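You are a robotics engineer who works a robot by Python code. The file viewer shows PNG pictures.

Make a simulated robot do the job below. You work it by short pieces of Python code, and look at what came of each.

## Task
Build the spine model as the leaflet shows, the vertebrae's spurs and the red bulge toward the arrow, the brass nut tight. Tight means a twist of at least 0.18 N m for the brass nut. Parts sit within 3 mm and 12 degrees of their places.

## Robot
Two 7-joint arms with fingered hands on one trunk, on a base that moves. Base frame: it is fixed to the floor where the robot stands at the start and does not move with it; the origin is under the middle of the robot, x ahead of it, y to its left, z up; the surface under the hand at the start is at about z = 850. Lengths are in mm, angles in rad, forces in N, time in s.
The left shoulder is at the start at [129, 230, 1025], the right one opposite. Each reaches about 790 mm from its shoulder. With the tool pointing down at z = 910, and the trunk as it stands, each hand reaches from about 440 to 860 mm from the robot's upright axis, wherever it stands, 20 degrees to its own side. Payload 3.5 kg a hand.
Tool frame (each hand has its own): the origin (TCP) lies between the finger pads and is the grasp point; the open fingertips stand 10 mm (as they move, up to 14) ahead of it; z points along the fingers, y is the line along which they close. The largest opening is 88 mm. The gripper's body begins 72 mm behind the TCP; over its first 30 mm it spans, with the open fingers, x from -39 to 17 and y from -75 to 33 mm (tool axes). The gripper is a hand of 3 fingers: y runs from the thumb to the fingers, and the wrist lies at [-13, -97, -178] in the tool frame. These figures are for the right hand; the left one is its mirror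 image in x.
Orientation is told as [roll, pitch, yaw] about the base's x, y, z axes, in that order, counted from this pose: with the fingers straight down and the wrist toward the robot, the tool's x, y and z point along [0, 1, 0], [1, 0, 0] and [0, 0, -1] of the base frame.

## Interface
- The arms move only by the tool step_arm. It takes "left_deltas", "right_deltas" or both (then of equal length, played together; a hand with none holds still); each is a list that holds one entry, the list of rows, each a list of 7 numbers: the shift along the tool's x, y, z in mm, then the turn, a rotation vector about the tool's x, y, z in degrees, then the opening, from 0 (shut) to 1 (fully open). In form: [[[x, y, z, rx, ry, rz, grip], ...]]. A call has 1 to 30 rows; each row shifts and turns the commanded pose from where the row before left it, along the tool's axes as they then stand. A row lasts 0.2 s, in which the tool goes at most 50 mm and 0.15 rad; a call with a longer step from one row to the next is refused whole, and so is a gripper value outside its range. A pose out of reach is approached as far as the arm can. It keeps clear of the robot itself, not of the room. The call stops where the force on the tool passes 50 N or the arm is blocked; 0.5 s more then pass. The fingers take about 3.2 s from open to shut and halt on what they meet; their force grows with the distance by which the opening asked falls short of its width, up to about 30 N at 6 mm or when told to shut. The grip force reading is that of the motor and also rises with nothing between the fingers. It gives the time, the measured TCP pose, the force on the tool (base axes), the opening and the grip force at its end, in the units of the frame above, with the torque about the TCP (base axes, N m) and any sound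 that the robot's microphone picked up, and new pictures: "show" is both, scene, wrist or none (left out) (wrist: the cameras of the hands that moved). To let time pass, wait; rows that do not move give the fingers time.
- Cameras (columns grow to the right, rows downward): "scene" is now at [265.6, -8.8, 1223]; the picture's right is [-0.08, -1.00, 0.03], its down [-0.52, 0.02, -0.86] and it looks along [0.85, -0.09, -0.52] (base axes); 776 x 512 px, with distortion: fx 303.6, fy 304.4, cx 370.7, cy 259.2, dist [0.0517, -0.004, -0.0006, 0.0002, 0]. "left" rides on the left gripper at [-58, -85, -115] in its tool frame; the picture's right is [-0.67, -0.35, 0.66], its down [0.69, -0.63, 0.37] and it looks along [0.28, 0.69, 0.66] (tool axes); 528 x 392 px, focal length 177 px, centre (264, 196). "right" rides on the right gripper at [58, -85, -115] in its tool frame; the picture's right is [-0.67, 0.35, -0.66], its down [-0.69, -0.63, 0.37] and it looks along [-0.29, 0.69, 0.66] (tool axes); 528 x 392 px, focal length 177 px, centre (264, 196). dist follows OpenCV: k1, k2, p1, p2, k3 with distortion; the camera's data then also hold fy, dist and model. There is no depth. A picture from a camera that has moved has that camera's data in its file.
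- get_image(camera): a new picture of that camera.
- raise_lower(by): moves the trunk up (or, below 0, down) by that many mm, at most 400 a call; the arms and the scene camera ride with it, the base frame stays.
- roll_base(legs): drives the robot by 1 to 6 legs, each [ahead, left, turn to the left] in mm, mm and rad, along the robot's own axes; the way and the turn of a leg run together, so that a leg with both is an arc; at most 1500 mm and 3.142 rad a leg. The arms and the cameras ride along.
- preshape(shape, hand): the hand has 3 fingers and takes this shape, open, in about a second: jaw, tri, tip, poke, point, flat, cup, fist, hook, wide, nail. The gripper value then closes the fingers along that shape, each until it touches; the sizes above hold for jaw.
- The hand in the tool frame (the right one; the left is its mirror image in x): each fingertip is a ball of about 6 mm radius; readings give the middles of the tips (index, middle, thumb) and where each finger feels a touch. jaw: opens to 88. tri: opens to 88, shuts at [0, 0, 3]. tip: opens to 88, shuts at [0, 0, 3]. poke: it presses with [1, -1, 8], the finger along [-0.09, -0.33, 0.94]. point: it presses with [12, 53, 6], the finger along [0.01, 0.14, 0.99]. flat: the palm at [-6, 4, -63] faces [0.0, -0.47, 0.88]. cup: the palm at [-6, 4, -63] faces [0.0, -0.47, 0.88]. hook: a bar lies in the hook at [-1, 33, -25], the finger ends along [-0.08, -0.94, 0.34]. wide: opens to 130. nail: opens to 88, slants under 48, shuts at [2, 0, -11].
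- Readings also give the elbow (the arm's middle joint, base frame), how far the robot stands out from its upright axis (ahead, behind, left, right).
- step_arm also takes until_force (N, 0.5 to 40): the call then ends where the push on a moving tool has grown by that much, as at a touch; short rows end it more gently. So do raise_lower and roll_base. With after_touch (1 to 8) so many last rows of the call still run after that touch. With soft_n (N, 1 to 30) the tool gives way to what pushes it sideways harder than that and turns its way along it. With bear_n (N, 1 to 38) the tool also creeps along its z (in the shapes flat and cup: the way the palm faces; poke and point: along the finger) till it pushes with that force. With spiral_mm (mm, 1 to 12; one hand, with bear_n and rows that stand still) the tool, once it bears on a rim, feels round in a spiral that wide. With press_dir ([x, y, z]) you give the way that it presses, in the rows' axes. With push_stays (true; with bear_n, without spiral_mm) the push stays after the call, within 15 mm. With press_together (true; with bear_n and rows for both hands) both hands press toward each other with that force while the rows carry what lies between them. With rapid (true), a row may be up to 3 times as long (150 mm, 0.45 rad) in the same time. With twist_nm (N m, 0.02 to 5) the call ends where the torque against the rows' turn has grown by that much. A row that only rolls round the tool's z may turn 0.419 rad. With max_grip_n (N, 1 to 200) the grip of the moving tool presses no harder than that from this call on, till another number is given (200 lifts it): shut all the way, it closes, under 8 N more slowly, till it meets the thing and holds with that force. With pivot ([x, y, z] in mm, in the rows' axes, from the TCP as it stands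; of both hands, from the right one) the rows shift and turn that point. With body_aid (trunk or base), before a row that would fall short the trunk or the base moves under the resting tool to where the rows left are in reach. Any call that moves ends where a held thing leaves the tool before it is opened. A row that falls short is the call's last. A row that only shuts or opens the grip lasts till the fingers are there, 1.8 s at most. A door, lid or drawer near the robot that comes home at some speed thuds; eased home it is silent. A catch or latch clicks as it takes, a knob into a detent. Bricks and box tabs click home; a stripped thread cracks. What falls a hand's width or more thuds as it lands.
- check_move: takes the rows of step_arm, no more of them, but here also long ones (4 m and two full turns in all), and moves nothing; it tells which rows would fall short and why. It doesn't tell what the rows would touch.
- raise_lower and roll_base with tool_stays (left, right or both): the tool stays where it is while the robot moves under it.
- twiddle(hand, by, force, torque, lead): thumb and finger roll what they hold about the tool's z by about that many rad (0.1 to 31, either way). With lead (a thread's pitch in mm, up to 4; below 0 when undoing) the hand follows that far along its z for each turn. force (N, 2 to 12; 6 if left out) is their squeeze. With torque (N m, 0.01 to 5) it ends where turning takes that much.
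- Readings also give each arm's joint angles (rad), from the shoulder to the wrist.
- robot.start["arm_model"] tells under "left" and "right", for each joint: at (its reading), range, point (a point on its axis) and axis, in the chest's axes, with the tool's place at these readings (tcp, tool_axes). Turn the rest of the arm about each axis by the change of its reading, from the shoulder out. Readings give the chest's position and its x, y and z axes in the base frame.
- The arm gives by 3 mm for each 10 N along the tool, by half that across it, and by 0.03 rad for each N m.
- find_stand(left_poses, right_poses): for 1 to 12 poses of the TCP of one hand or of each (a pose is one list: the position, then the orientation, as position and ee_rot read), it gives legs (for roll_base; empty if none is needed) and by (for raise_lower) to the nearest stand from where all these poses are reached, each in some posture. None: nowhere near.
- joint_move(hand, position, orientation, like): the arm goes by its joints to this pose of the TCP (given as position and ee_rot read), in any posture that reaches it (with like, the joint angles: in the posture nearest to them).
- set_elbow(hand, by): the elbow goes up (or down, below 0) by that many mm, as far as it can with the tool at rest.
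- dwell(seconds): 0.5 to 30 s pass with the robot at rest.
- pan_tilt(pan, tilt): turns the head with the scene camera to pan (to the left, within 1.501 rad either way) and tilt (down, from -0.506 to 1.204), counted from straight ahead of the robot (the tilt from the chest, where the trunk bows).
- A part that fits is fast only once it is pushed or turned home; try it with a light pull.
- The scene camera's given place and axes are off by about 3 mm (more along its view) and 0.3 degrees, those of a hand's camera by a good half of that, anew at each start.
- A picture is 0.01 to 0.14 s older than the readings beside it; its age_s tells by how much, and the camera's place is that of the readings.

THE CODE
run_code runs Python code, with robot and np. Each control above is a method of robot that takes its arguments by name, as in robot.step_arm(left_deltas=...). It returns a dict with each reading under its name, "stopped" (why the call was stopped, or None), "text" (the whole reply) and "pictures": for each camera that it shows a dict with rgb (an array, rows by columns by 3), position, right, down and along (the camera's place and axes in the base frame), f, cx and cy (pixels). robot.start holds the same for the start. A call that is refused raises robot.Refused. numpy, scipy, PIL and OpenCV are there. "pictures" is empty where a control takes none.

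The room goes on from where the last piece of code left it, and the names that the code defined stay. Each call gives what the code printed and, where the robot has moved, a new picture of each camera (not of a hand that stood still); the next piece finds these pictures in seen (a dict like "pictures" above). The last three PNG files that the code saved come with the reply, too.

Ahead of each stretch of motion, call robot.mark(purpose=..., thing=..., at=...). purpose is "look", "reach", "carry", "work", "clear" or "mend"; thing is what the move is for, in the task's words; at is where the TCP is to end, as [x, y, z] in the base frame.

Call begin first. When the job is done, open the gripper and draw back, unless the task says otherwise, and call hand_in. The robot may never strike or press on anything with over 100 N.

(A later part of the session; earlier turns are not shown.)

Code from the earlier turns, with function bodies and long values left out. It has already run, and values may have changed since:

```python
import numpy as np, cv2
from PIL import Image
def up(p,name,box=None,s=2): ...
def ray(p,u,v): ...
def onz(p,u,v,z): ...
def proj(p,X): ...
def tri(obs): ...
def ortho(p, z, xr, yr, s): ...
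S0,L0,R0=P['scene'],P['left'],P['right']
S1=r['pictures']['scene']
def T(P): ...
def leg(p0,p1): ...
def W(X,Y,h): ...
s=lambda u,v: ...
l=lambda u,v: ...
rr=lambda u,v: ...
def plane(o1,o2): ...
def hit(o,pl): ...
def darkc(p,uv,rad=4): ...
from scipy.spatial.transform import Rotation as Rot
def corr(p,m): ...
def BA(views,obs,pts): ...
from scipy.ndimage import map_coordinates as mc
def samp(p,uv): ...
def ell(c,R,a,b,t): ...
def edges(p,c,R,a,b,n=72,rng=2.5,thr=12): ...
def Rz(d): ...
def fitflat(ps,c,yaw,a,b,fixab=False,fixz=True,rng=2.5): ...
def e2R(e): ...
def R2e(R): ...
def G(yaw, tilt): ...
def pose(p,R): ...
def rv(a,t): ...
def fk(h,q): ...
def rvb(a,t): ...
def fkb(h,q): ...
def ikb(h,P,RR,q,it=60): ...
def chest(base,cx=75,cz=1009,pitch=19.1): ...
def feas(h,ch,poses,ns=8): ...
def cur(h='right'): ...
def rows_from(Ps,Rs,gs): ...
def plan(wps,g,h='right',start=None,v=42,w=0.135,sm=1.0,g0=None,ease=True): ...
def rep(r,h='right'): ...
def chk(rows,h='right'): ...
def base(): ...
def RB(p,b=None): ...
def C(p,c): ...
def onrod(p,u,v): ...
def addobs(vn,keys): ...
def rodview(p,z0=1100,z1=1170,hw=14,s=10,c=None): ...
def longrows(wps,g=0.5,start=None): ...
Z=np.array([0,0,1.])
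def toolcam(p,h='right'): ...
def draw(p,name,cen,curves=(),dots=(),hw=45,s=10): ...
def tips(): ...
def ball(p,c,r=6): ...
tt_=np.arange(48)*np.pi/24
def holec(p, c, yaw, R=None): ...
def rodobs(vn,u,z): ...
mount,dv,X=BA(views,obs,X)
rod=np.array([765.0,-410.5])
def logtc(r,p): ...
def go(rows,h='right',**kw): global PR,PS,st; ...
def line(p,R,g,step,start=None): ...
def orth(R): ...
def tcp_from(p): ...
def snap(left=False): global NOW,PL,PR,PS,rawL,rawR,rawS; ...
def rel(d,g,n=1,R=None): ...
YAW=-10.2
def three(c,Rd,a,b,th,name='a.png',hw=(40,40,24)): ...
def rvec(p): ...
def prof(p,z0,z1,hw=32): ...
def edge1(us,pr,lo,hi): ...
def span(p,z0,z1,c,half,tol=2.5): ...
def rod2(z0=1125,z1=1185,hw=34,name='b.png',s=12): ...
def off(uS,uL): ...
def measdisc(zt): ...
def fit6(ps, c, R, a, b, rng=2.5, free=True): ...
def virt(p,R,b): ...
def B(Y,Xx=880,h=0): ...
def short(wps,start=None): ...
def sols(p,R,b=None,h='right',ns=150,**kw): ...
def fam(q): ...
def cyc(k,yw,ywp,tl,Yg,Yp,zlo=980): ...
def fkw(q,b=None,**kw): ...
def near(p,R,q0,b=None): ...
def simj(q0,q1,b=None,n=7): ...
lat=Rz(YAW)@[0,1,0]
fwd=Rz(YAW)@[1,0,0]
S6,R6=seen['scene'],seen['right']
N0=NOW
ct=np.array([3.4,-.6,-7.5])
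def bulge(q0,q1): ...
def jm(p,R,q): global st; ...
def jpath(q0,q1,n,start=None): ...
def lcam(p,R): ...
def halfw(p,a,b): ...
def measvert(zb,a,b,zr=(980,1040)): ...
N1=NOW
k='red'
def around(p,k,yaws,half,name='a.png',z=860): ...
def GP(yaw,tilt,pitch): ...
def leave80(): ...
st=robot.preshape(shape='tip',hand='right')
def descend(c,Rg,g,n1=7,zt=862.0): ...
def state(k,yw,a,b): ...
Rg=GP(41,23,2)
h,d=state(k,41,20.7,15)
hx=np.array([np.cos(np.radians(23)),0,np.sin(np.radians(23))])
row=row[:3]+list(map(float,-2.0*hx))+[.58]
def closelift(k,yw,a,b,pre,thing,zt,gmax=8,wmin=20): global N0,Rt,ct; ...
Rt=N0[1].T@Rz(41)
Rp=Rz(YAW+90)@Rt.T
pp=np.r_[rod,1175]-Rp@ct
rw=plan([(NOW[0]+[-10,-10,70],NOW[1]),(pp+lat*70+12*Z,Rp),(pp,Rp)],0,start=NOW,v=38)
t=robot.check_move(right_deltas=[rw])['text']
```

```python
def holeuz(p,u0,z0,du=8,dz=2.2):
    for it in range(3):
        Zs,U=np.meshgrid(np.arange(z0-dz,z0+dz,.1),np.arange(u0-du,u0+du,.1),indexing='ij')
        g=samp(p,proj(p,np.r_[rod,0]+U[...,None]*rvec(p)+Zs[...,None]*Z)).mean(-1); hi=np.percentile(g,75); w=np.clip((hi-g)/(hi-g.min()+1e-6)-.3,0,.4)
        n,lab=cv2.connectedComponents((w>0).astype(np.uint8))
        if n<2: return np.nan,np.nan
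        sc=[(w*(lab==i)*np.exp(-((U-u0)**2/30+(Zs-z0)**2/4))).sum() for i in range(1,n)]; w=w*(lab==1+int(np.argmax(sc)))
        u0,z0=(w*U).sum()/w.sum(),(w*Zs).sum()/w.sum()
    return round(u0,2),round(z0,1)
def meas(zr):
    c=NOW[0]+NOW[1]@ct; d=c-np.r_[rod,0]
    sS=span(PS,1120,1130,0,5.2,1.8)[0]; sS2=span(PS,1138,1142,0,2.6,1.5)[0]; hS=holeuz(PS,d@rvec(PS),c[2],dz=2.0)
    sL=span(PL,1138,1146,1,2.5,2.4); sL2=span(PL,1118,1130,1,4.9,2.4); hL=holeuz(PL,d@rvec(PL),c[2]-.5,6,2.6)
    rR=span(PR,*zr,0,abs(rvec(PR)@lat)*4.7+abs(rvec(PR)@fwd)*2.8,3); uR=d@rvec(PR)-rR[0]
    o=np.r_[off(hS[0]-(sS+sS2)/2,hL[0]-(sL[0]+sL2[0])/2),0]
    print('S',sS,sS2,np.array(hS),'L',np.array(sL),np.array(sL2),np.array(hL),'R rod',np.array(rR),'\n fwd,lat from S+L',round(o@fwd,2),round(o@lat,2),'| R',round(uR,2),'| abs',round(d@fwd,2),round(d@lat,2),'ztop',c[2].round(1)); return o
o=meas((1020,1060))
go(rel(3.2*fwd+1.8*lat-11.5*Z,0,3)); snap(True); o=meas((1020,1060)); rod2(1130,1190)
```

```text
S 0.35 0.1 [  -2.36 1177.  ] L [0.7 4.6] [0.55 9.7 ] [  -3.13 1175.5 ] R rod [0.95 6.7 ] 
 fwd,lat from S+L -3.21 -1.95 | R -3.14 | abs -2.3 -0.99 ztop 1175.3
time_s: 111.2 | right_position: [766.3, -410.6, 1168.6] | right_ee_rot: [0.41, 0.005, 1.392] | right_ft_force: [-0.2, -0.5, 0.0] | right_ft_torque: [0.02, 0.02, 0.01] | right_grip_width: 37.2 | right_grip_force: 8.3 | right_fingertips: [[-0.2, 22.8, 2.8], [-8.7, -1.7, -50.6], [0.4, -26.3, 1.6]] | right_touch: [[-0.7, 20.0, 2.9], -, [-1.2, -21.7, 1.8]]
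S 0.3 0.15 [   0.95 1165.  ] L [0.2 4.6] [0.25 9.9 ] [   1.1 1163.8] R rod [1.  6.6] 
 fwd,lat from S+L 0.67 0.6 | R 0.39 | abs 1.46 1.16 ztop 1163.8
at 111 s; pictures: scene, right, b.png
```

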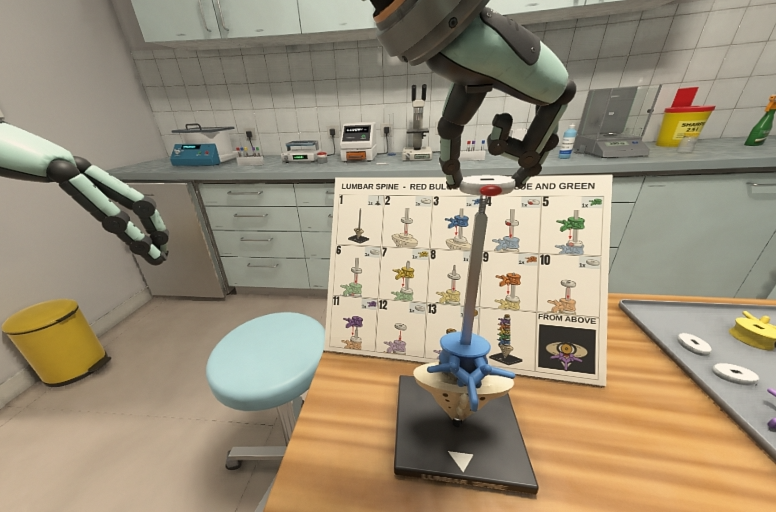

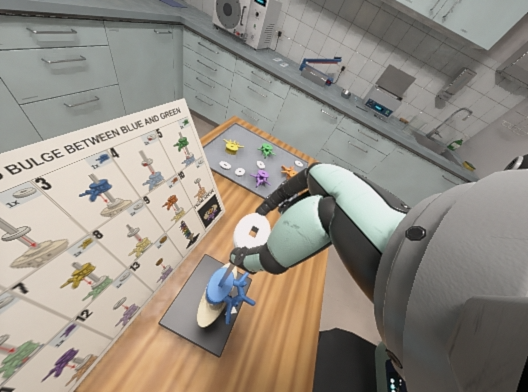

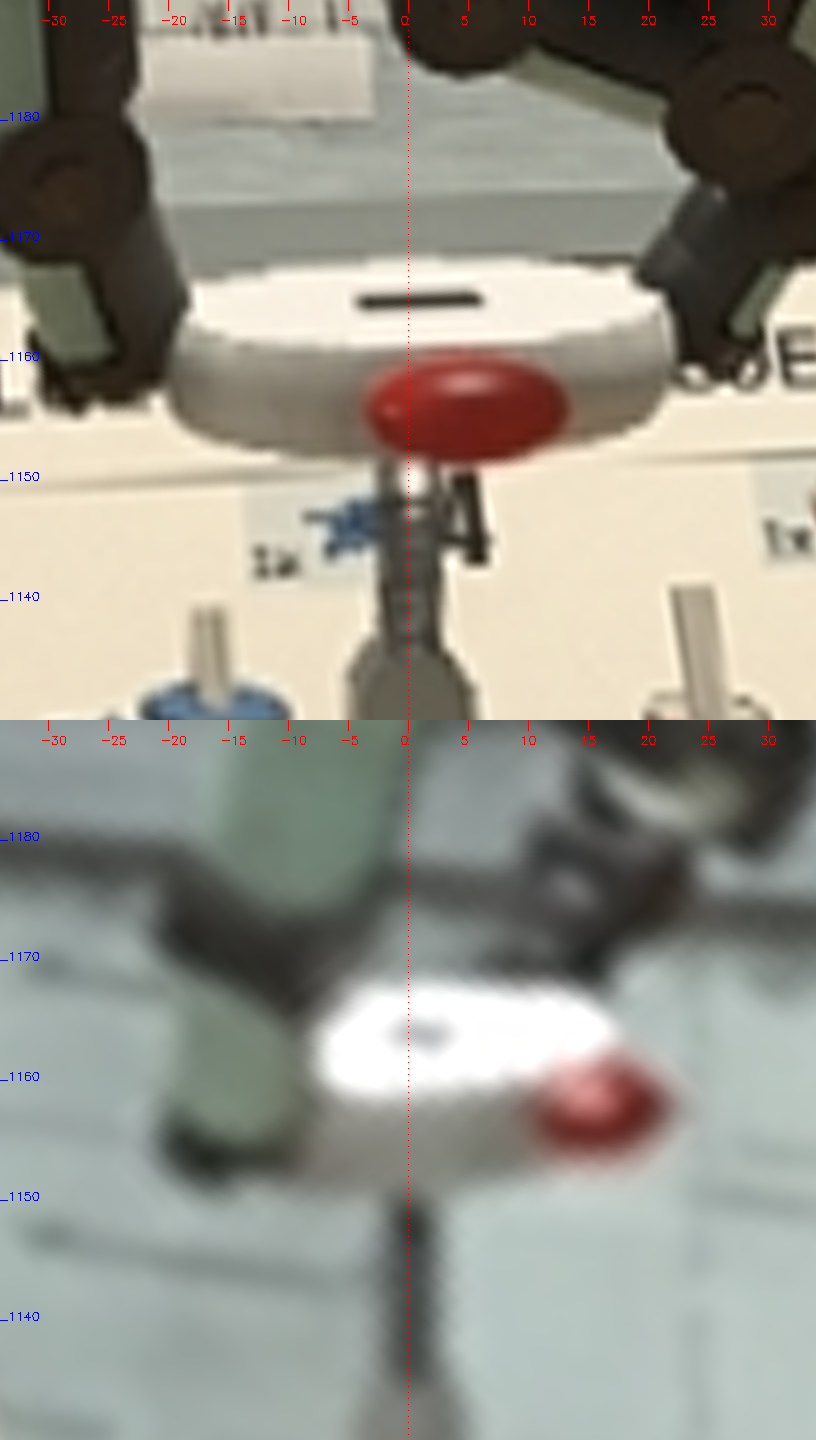

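```python
def thread(cf,cl,total,n_slow=14,d_slow=34):
    global N1
    N1=NOW
    rest=total-1-d_slow-5
    rw=rel(cf*fwd+cl*lat-1*Z,0,1)+rel(-9*Z,0,6)+rel(-(d_slow-9)*Z,0,n_slow-6)
    if rest>0: rw+=rel(-rest*Z,0,min(11,int(np.ceil(rest/9))))+rel(-5*Z,0,4)
    go(rw,until_force=4); snap(True); print(NOW[0],NOW[0]-N1[0])
thread(-.5,-.6,166)
c=NOW[0]+NOW[1]@ct; rod2(int(c[2]-35),int(c[2]+25))
```

```text
time_s: 120.6 | right_position: [765.7, -409.1, 1001.7] | right_ee_rot: [0.41, 0.005, 1.392] | right_ft_force: [0.4, 0.5, 2.1] | right_ft_torque: [0.0, -0.03, 0.0] | right_grip_width: 37.1 | right_grip_force: 7.8 | right_fingertips: [[-0.2, 22.8, 2.8], [-8.7, -1.7, -50.6], [-0.1, -27.0, 2.3]] | right_touch: [[-1.4, 19.7, 3.6], -, [-0.5, -23.0, 2.6]]
[ 765.37 -409.02 1003.07] [  -0.16    0.58 -165.64]
at 121 s; pictures: scene, right, b.png
```

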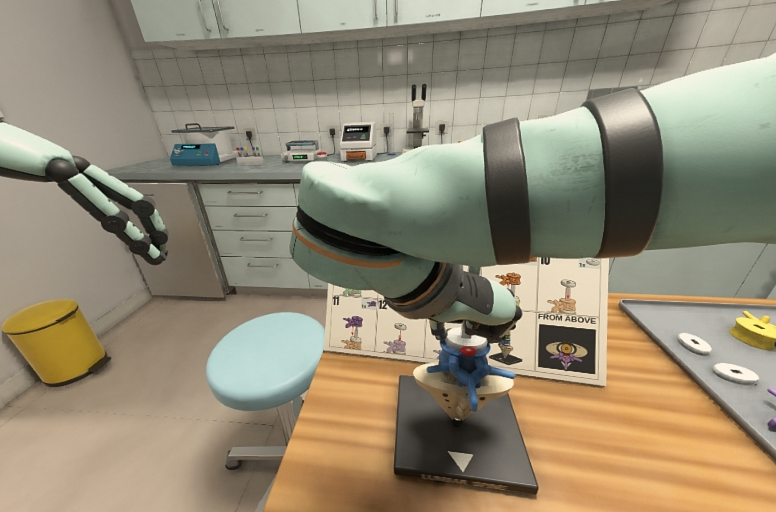

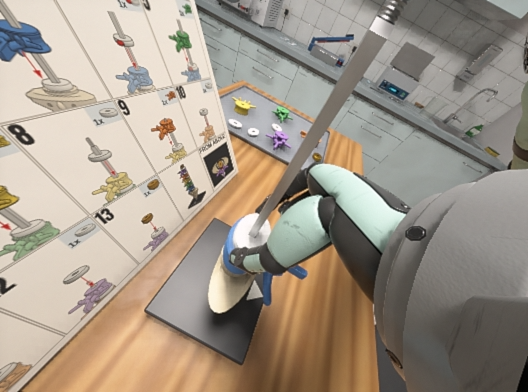

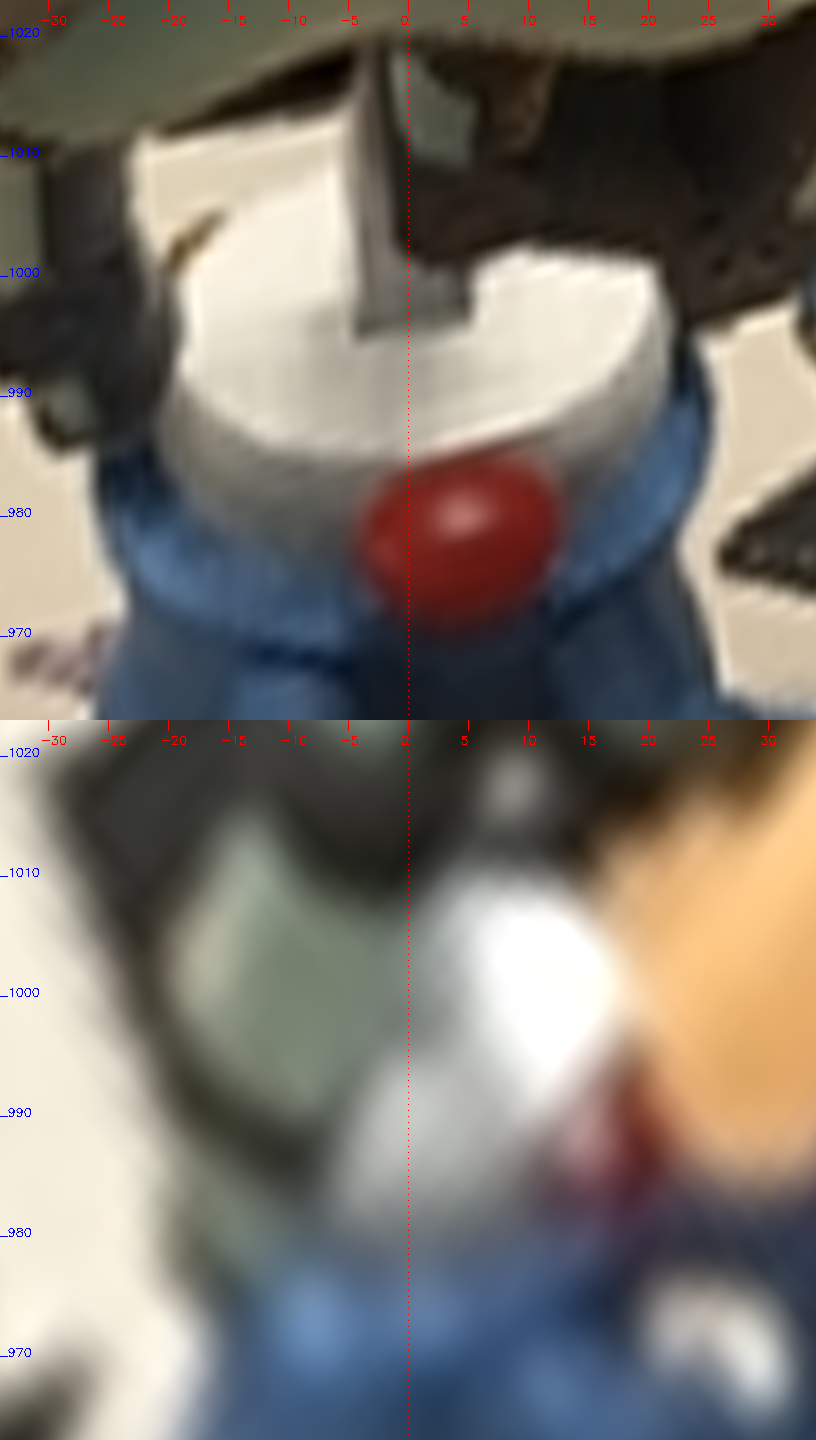

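```python
k='green'; Rg=G(10,24)
for Y in (-775,-700,-660,-630):
    print(Y,short(leave80()+[virt(np.r_[X[k][:2],z],Rg,B(Y,885)) for z in (960,920,866)],start=NOW))
```

```text
-775 SHORT: row 4, 5, 6 (row 4: the arm is stretched; short by 49.0 mm and 0.122 rad; no clear posture reaches the last pose from here; it does with the base 100.0 mm ahead and 0.0 to the left; it does with the tool turned by [0.314, 0.401, 0.157] rad about the base axes)
-700 SHORT: row 4, 5, 6 (row 4: the arm is stretched; short by 20.0 mm and 0.052 rad; the last pose is in reach with the trunk moved by -50.0 mm)
-660 SHORT: row 4, 5 (row 4: the arm is stretched; short by 8.0 mm and 0.035 rad; another posture of the arm reaches the last pose)
-630 every row is in reach
at 121 s; pictures: scene
```

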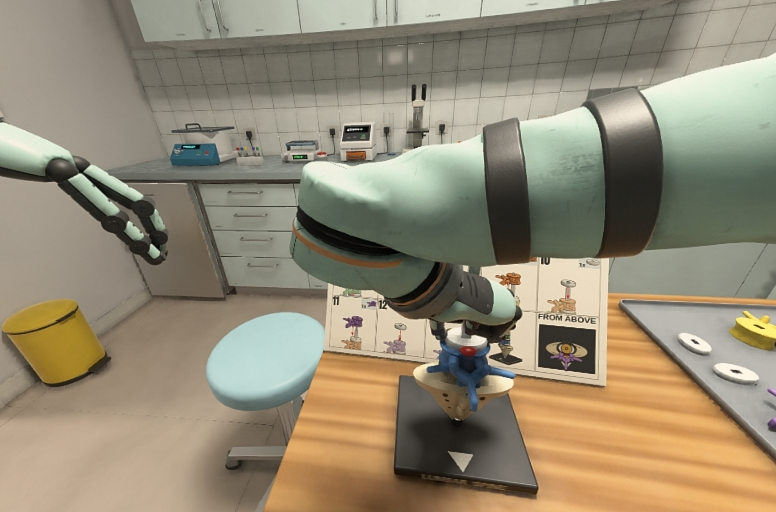

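```python
robot.mark(purpose="clear",thing="the disc with the red bulge",at=list(map(float,leave80()[-1][0])))
go([[0,0,0,0,0,0,.7]]+plan(leave80(),1.0,start=NOW,v=36,sm=.6),show='none')
robot.mark(purpose="reach",thing="the green vertebra",at=[774,192,868.5])
st=robot.roll_base(legs=[leg(base(),B(-600,882))]); print(T(base()),st['stopped'])
st=robot.preshape(shape='jaw',hand='right'); snap()
ph=np.r_[X[k][:2],915]
rw=plan([(ph+45*Z+[10,-25,0],Rg),(ph,Rg)],.78,start=NOW,v=38,sm=.7); t=robot.check_move(right_deltas=[rw])['text']; print(t)
if 'short' not in t:
    go(rw); print(st['right_joint angles']); snap()
    h=holec(PR,X[k],10); f=fitflat([PR],h[0],10,24,17.2); print(NOW[0],R2e(NOW[1]),R2e(Rg),h,f)
    draw(PR,'a.png',h[0],[ell(f[0][:3],Rz(f[0][3]),*f[0][4:],tt_)],[h[0]],hw=60,s=8)
```

```text
time_s: 124.2 | right_position: [884.2, -259.3, 1046.8] | right_ee_rot: [0.413, 0.007, 1.396] | right_ft_force: [0.2, -0.3, 1.0] | right_ft_torque: [0.02, 0.01, 0.03] | right_grip_width: 82.4 | right_grip_force: 0.1 | right_fingertips: [[0.1, 49.0, 2.0], [-8.1, -2.5, -39.3], [0.3, -49.5, 1.3]]
[ 882.49 -601.46] None
every row is in reach
right fingertips at the last pose, as now bent (base frame): [[820.0, 206.0, 915.0], [824.0, 194.0, 908.0], [725.0, 184.0, 915.0]]
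time_s: 130.7 | right_position: [772.7, 192.3, 916.0] | right_ee_rot: [0.417, -0.002, 0.175] | right_ft_force: [-0.3, -0.6, -0.1] | right_ft_torque: [-0.01, 0.01, -0.01] | right_grip_width: 68.7 | right_grip_force: 0.0 | right_fingertips: [[4.9, 39.6, 4.1], [-8.9, 39.4, 2.9], [0.4, -41.8, 1.8]]
[2.129, 0.899, -2.22, 0.677, -2.29, 2.485, -1.216]
[773.24 192.76 917.35] [ 0.42 -0.    0.17] [0.42 0.   0.17] (array([776.94, 191.72, 877.38]), np.float64(-2.0139122026350273), array([10.21,  7.63])) (array([774.43, 187.28, 877.38,  57.45,  36.41,  32.83]), 15, np.float64(0.06753223800211883))
at 131 s; pictures: scene, right, left, a.png
```

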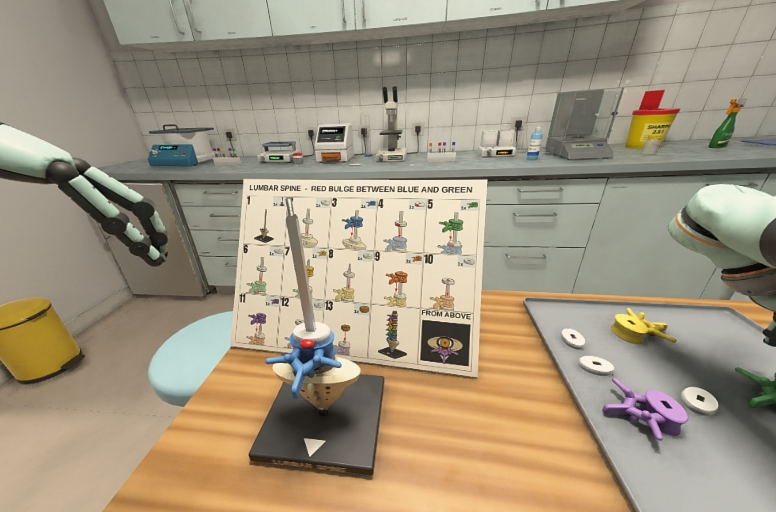

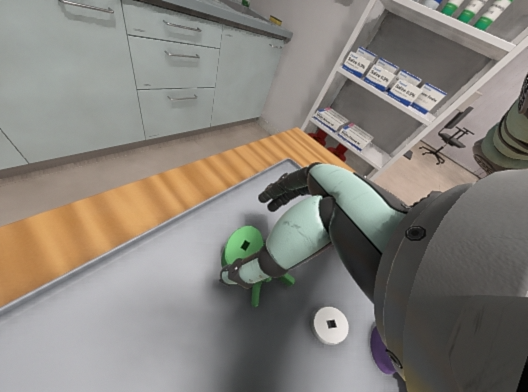

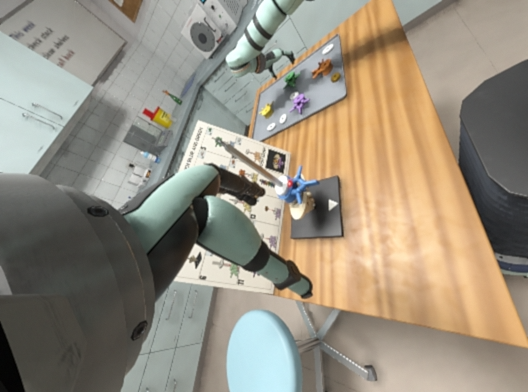

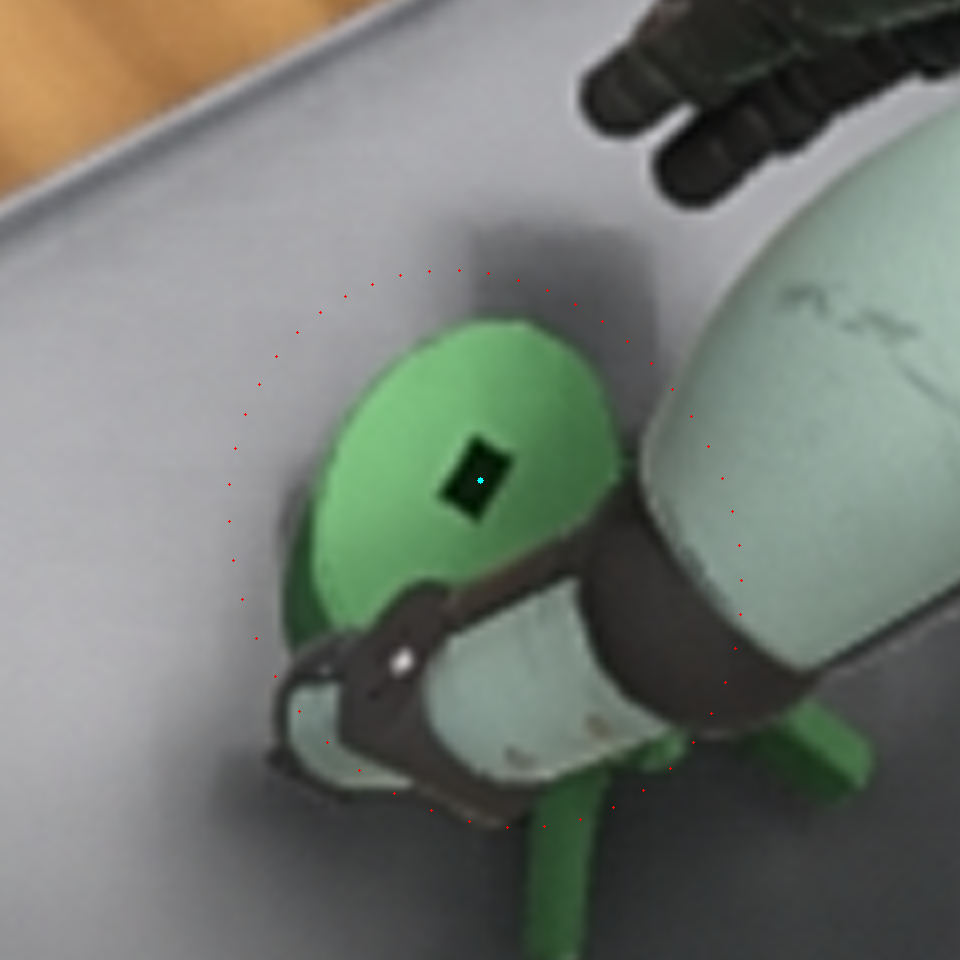

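```python
from scipy.optimize import minimize
holec0=holec
def holec(p,c,yaw,R=None):
    R=Rz(yaw) if R is None else R; c=holec0(p,c,yaw,R)[0]; g=p['rgb'].astype(float).mean(2)
    from scipy.ndimage import spline_filter; g=spline_filter(g)
    sa=np.linspace(-4,4,17); sb=np.linspace(-2.1,2.1,10)
    def f(x):
        E=np.array([[a,s_*x[4],0,s_] for s_ in (1,-1) for a in sa]+[[s_*x[3],b,s_,0] for s_ in (1,-1) for b in sb])
        Q=(R@Rz(x[2]*10))[:,:2]; c0=c+R[:,:2]@x[:2]
        ui,uo=proj(p,c0+(E[:,:2]-.6*E[:,2:])@Q.T),proj(p,c0+(E[:,:2]+.6*E[:,2:])@Q.T)
        return -(mc(g,uo.T[::-1],prefilter=False)-mc(g,ui.T[::-1],prefilter=False)).mean()
    x=minimize(f,[0,0,0,5,3],method='L-BFGS-B',bounds=[(-3,3),(-3,3),(-2,2),(4.3,5.7),(2.4,3.6)]).x
    return c+R[:,:2]@x[:2],round(x[2]*10,1),2*x[3:]
h=holec(PR,X[k],10); print(h,holec(PR,X['dD'],-51),X['dD'])
for nm,p in (('S6',C(S6,'S')),('S1',C(S1,'S')),('S0',C(S0,'S'))): print(nm,holec(p,X[k],10))
yw=10+h[1]*.8; Rg=G(yw,24); pg=np.r_[(h[0][:2]*2+X[k][:2])/3,868.5]
rw=plan([(pg+24*Z,Rg)],.78,start=NOW,v=10,ease=False)+line(pg,Rg,.78,6,start=(pg+24*Z,Rg))
go(rw,until_force=5); snap(); h=holec(PR,X[k],yw); print(yw,NOW[0],R2e(NOW[1]),h,NOW[1].T@(h[0]-NOW[0]))
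draw(PR,'a.png',h[0],[ell(h[0],Rz(yw),24,17.2,tt_)],[h[0]],hw=60,s=8);
```

```text
(array([776.87, 192.33, 877.38]), np.float64(-3.2), array([9.94, 6.07])) (array([775.58,  75.74, 860.38]), np.float64(-0.5), array([9.99, 6.23])) [772.77  76.69 860.38]
S6 (array([774.05, 192.42, 877.38]), np.float64(-4.9), array([10.49,  6.09]))
S1 (array([773.19, 193.25, 877.38]), np.float64(-2.3), array([9.79, 6.23]))
S0 (array([773.51, 191.43, 877.38]), np.float64(-3.6), array([9.88, 6.22]))
time_s: 133.0 | right_position: [776.6, 190.5, 867.4] | right_ee_rot: [0.418, 0.0, 0.126] | right_ft_force: [-0.3, 0.5, 2.0] | right_ft_torque: [-0.03, -0.09, 0.0] | right_grip_width: 68.6 | right_grip_force: 0.1 | right_fingertips: [[4.9, 39.6, 4.1], [-8.9, 39.4, 2.9], [0.4, -41.8, 1.8]] | right_touch: [-, [-11.4, 41.5, 8.4], -]
7.4399999999999995 [776.11 190.64 866.5 ] [0.42 0.   0.13] (array([774.2 , 191.22, 877.38]), np.float64(0.1), array([10.04,  6.12])) [ 5.18 -1.83 -9.6 ]
at 133 s; pictures: scene, right, a.png
```

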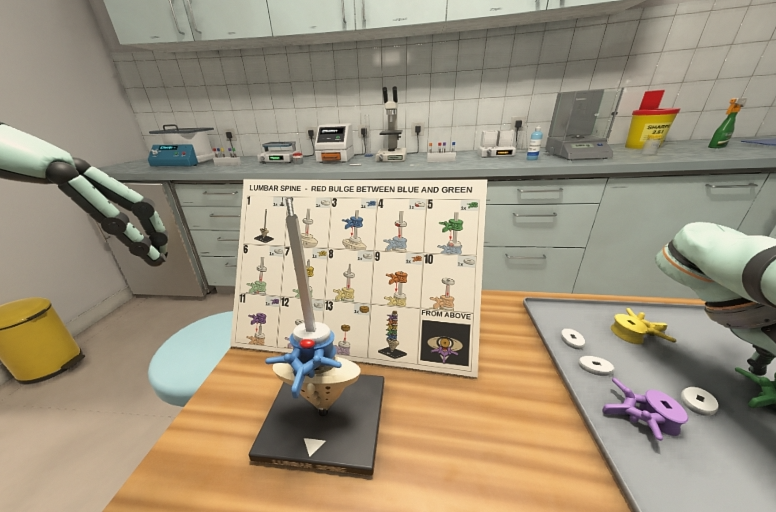

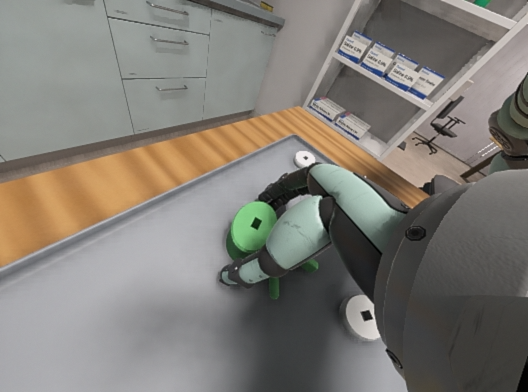

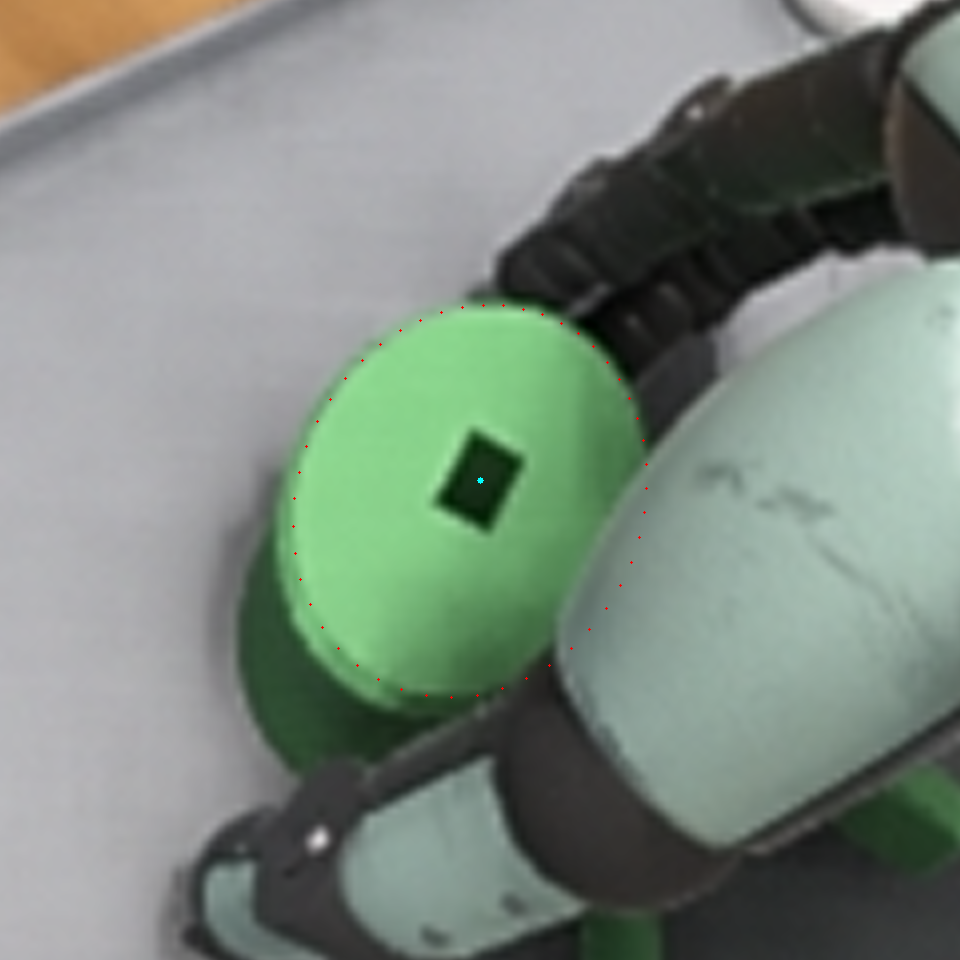

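```python
closelift(k,7.4,24.2,17.4,rel([-1.3,.4,2.8],0,1)+[[0,0,0,0,0,0,0.]]*2,"the green vertebra",1015,gmax=9,wmin=35)
```

```text
time_s: 134.9 | right_position: [775.1, 192.7, 870.1] | right_ee_rot: [0.418, 0.003, 0.128] | right_ft_force: [0.3, -0.3, -0.7] | right_mean force: [-0.05, -0.03, -0.1] | right_ft_torque: [0.0, 0.01, 0.04] | right_grip_width: 42.3 | right_grip_force: 9.0 | right_fingertips: [[5.4, 25.7, 3.7], [-9.6, 26.9, 2.5], [0.0, -29.1, 1.9]] | right_touch: [[5.1, 22.8, 3.3], [-7.8, 22.6, 4.1], [-0.9, -24.2, 2.0]]
[775.34 192.29 867.98] (array([775.19, 191.4 , 877.38]), np.float64(-0.9), array([9.98, 6.13])) [ 3.03 -0.28 -8.94]
time_s: 136.1 | right_position: [775.4, 190.4, 886.4] | right_ee_rot: [0.421, 0.002, 0.127] | right_ft_force: [-0.2, 0.3, 0.2] | right_ft_torque: [-0.01, 0.04, 0.03] | right_grip_width: 41.7 | right_grip_force: 9.1 | right_fingertips: [[5.4, 25.7, 3.7], [-9.6, 26.2, 3.1], [-0.4, -30.2, 1.5]] | right_touch: [[3.8, 22.0, 3.7], [-8.6, 22.2, 4.2], [-0.9, -26.1, 1.9]]
[774.59 190.41 886.08] (array([773.91, 188.67, 895.48]), np.float64(-0.0), array([10.  ,  6.05])) [ 2.33 -0.92 -9.25]
at 136 s; pictures: scene, right, a.png
```

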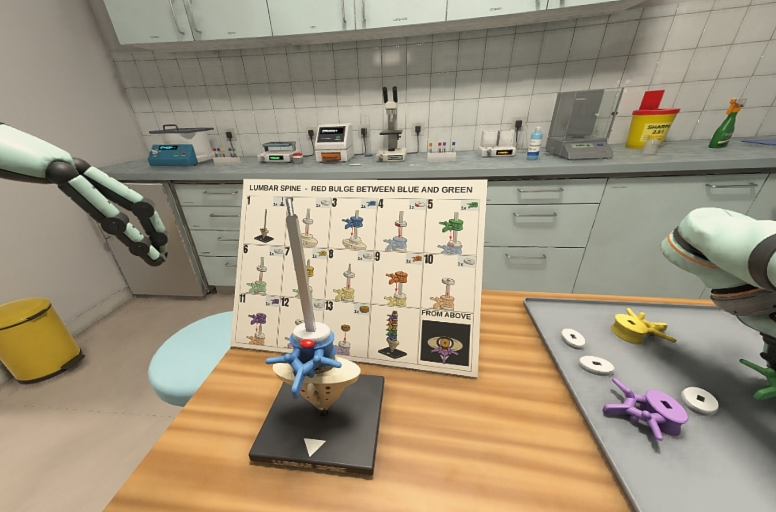

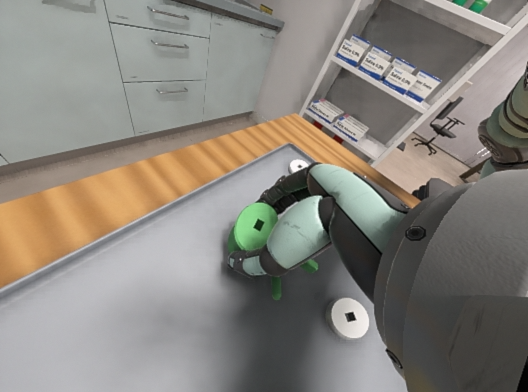

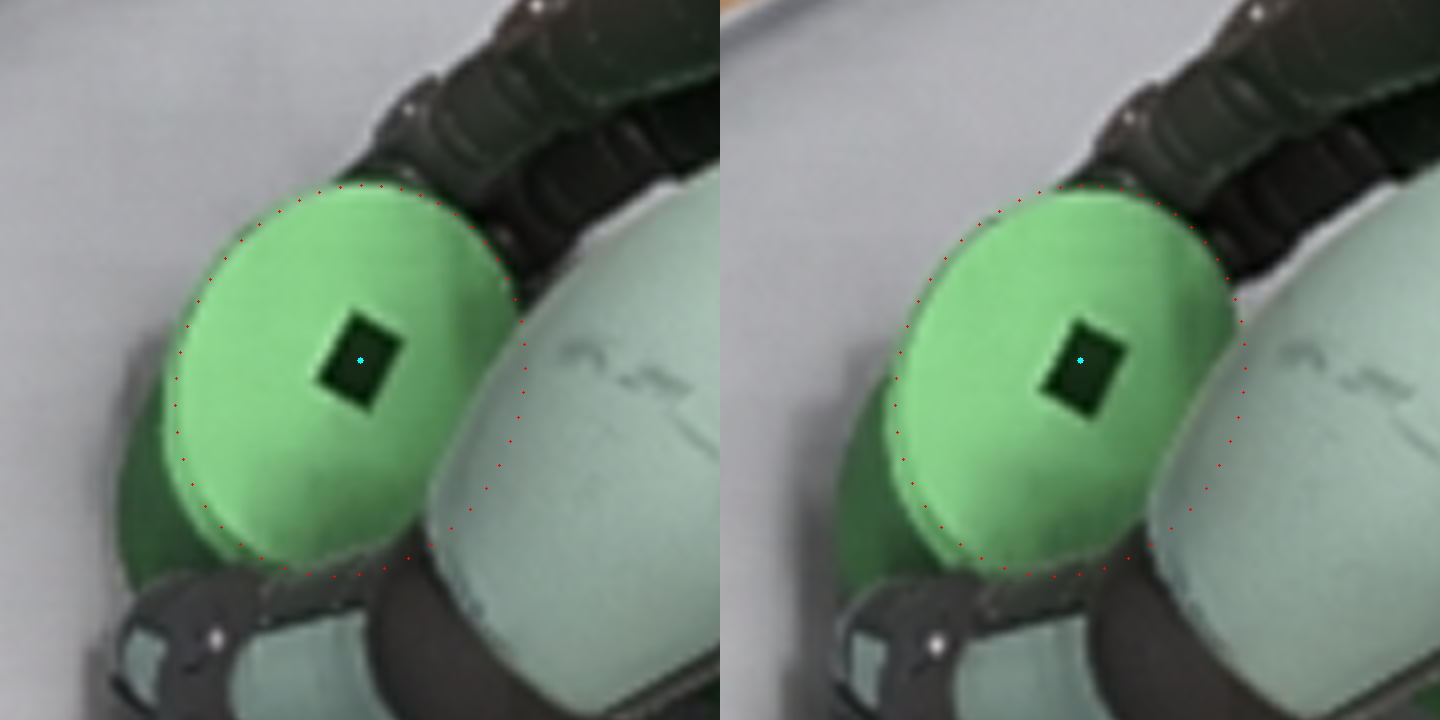

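```python
ct=np.array([2.2,-.6,-8.7]); Rt=Rot.from_euler('y',2,degrees=True).as_matrix()@N0[1].T@Rz(7.2); print('part up in tool',Rt[:,2])
Rp=Rz(YAW+90)@Rt.T; pp=np.r_[rod,1198]-Rp@ct; bP=B(-778,885); print(pp,R2e(Rp))
pv,Rv=virt(pp+lat*25,Rp,bP)
rw=plan([(NOW[0]+[8,-20,70],NOW[1]),(pv,Rv)],0,start=NOW,v=38); t=robot.check_move(right_deltas=[rw])['text']; print(t)
if 'short' not in t:
    go(rw); snap(); print(NOW[0],pv)
    if NOW[0][2]>1180 and not st['stopped']:
        st=robot.roll_base(legs=[leg(base(),bP)]); print(T(base()),st['stopped']); snap(True)
        c=NOW[0]+NOW[1]@ct; h=holec(PR,c,0,NOW[1]@Rt); print(NOW[0],h,NOW[1].T@(h[0]-NOW[0])); three(c,NOW[1]@Rt,25,18,25.5,hw=(48,48,30))
```

```text
part up in tool [ 0.37 -0.   -0.93]
[ 763.91 -409.71 1189.11] [0.38 0.   1.39]
every row is in reach
right fingertips at the last pose, as now bent (base frame): [[800.0, -187.0, 1189.0], [813.0, -189.0, 1183.0], [795.0, -243.0, 1188.0]]
time_s: 140.2 | right_position: [801.3, -214.0, 1187.9] | right_ee_rot: [0.381, -0.003, 1.397] | right_ft_force: [-1.0, -0.1, -1.2] | right_ft_torque: [-0.02, 0.0, 0.06] | right_grip_width: 41.7 | right_grip_force: 9.2 | right_fingertips: [[5.4, 25.7, 3.7], [-9.6, 26.2, 3.1], [-0.3, -28.6, 2.6]] | right_touch: [[3.6, 21.5, 3.6], [-9.4, 22.3, 3.8], [-2.0, -25.8, 1.7]]
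[ 801.95 -213.68 1189.03] [ 799.09 -213.7  1189.11]
[ 884.55 -777.66] None
[ 770.43 -384.46 1189.07] (array([ 771.7 , -385.23, 1197.96]), np.float64(1.0), array([9.82, 5.95])) [ 2.02 -0.51 -8.77]
at 142 s; pictures: scene, right, left, a.png
```

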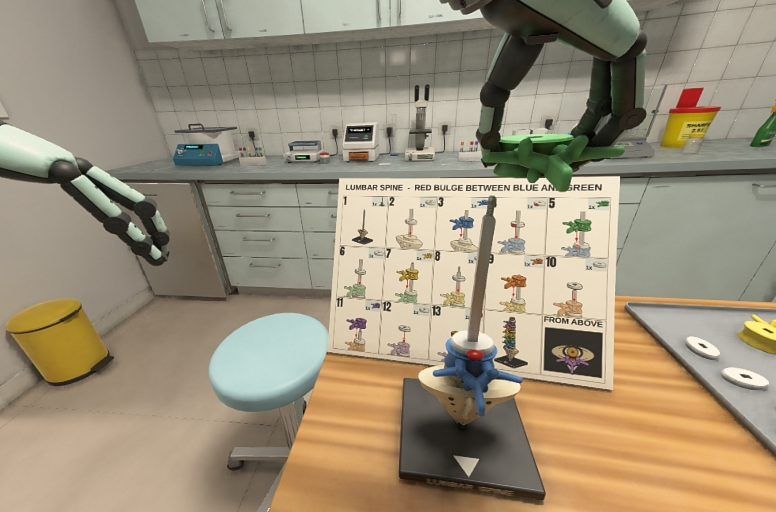

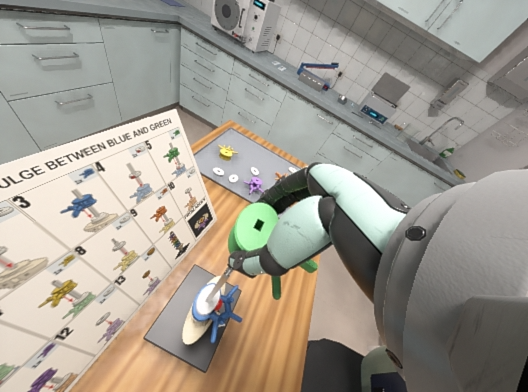

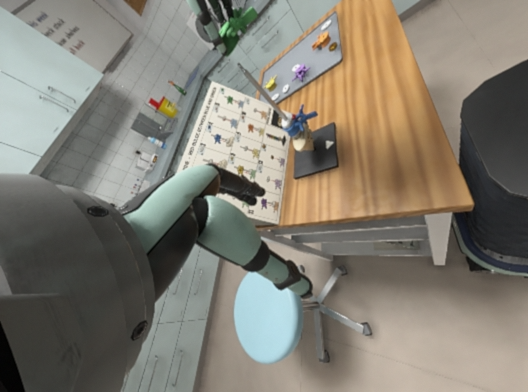

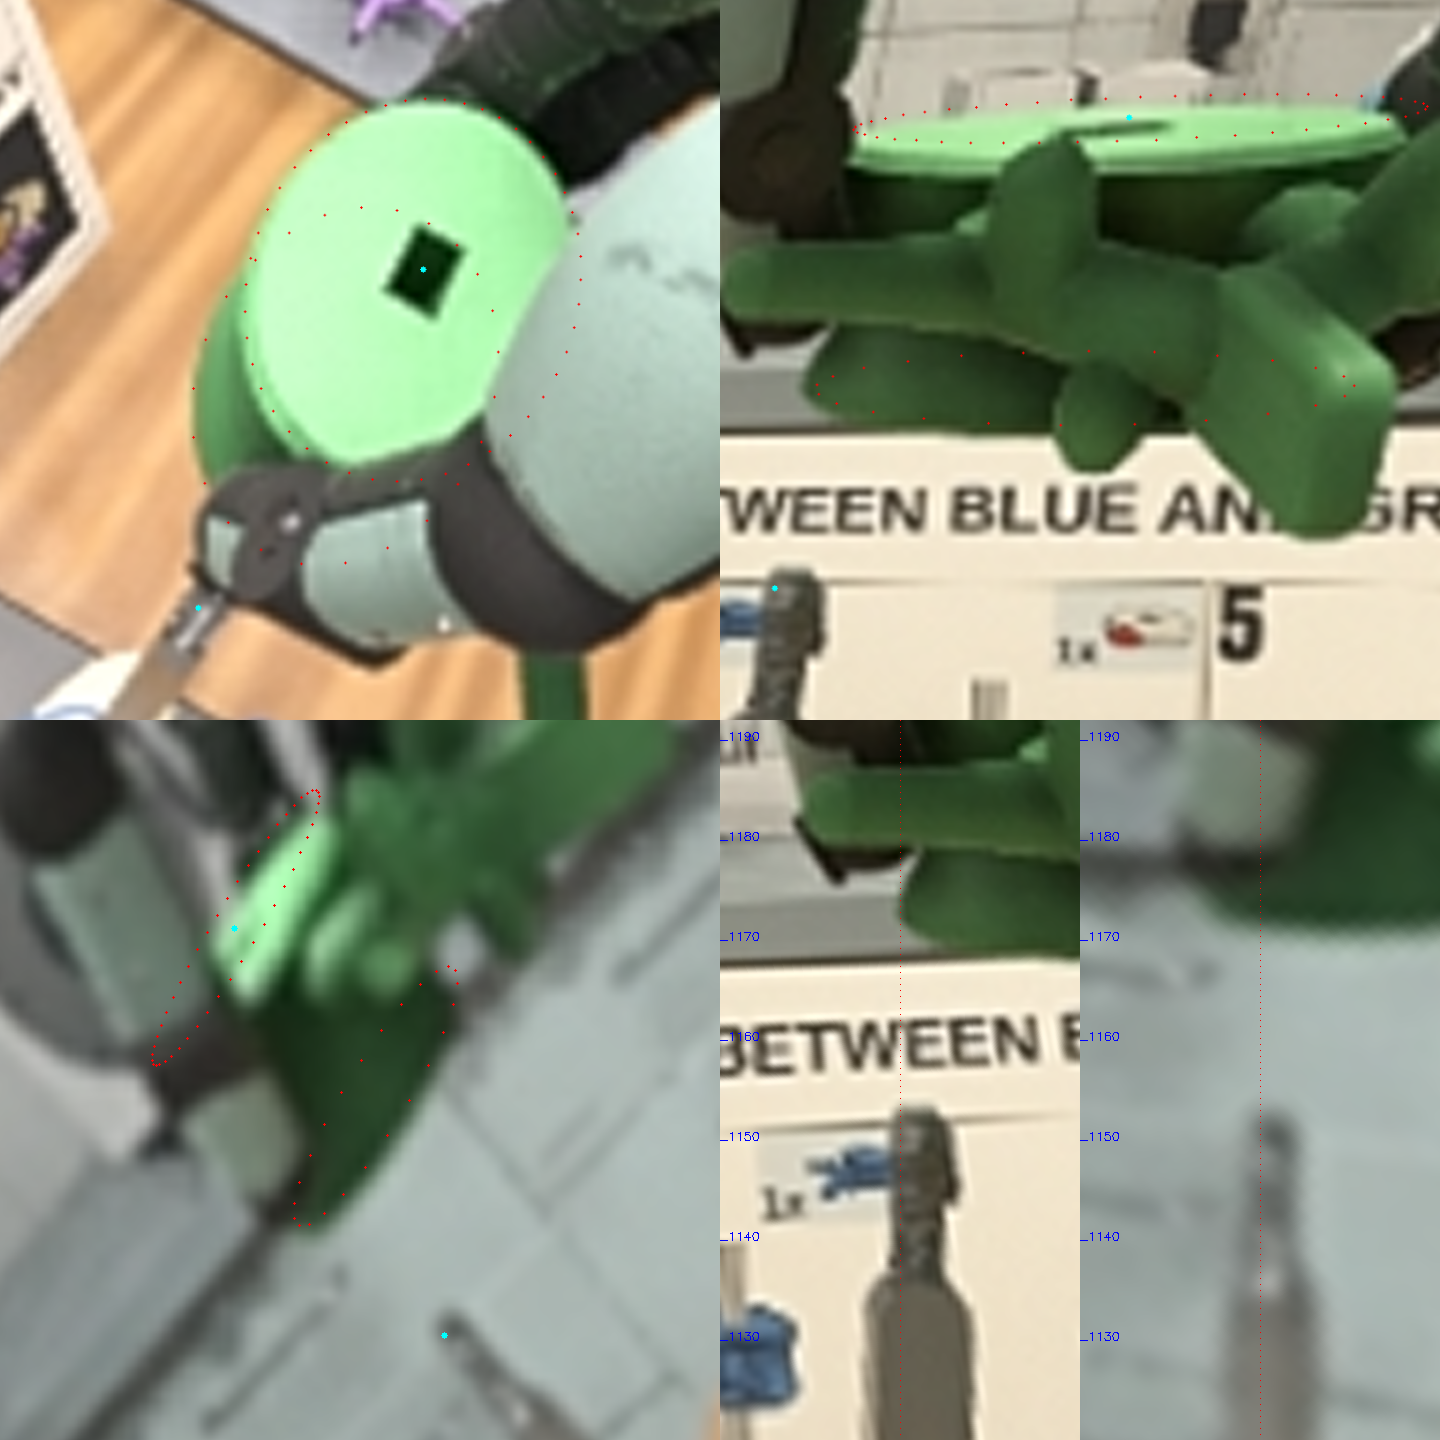

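```python
ct=NOW[1].T@(h[0]-NOW[0]); rR=span(PR,1090,1125,1,2.9,2.5); print(rR,span(PR,1138,1148,1,2.7,2),rvec(PR),rvec(PS))
uR=(h[0]-np.r_[rod,0])@rvec(PR)-rR[0]; uS=(h[0]-np.r_[rod,0])@rvec(PS)-1.2-span(PS,1120,1130,1.5,5.2,1.8)[0]
o=np.r_[np.linalg.solve(np.array([rvec(PS)[:2],rvec(PR)[:2]]),[uS,uR]),0]; print(o@fwd,o@lat)
def meas(zr,vert=None,u0=0):
    c=NOW[0]+NOW[1]@ct; d=c-np.r_[rod,0]
    sS=span(PS,1122,1131,u0,5.2,2.2); hS=holeuz(PS,d@rvec(PS),c[2]-.5,dz=2.0)
    sL=span(PL,1138,1146,1,2.5,2.4); sL2=span(PL,1122,1131,1,4.9,2.4)
    if vert:
        hw_=halfw(PL,*vert); zb=hS[1]-25.5-.5; hL=(edge1(*prof(PL,zb+.5,zb+2),hw_-4,hw_+5)-hw_+.4,0)
        print('rim S',np.array(span(PS,zb+1,zb+2.5,hS[0],halfw(PS,*vert),1.8)))
    else: hL=holeuz(PL,d@rvec(PL),c[2]-.5,6,2.6)
    rR=span(PR,*zr,.5,abs(rvec(PR)@lat)*4.7+abs(rvec(PR)@fwd)*2.8,3); uR=d@rvec(PR)-rR[0]
    o=np.r_[off(hS[0]-sS[0]+.15,hL[0]-(sL[0]+sL2[0])/2),0]
    print('S',np.array(sS),np.array(hS),'L',np.array(sL),np.array(sL2),np.array(hL),'R rod',np.array(rR),'\n fwd,lat from S+L',round(o@fwd,2),round(o@lat,2),'| R',round(uR,2),'| abs',round(d@fwd,2),round(d@lat,2),'ztop',c[2].round(1)); return o
go(plan([(NOW[0]-o*.9-6*Z,NOW[1]),(NOW[0]-o-14*Z,NOW[1])],0,start=NOW,v=8,sm=.6)); snap(True); o=meas((1030,1065),(25,18),1.5); rod2(1130,1190)
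```

```text
(np.float64(1.15), np.float64(6.7)) (np.float64(-0.15), np.float64(3.9)) [ 0.95 -0.31  0.  ] [0.39 0.92 0.  ]
0.5749344224767863 23.28149804778355
time_s: 143.6 | right_position: [765.9, -409.4, 1173.1] | right_ee_rot: [0.381, -0.005, 1.394] | right_ft_force: [0.4, -0.9, -0.8] | right_ft_torque: [-0.02, 0.0, -0.01] | right_grip_width: 41.7 | right_grip_force: 9.8 | right_fingertips: [[5.4, 25.7, 3.7], [-9.6, 26.2, 3.1], [-0.3, -28.6, 2.6]] | right_touch: [[3.4, 22.1, 3.0], [-9.2, 22.3, 3.7], [-1.2, -25.6, 1.6]]
rim S [ 1.4 49.8]
S [ 0.55 10.1 ] [   1.78 1181.9 ] L [0. 5.] [0.  9.6] [1.1 0. ] R rod [1.25 6.3 ] 
 fwd,lat from S+L 0.53 1.29 | R 0.4 | abs 1.72 0.58 ztop 1182.6
at 144 s; pictures: scene, right, b.png
```

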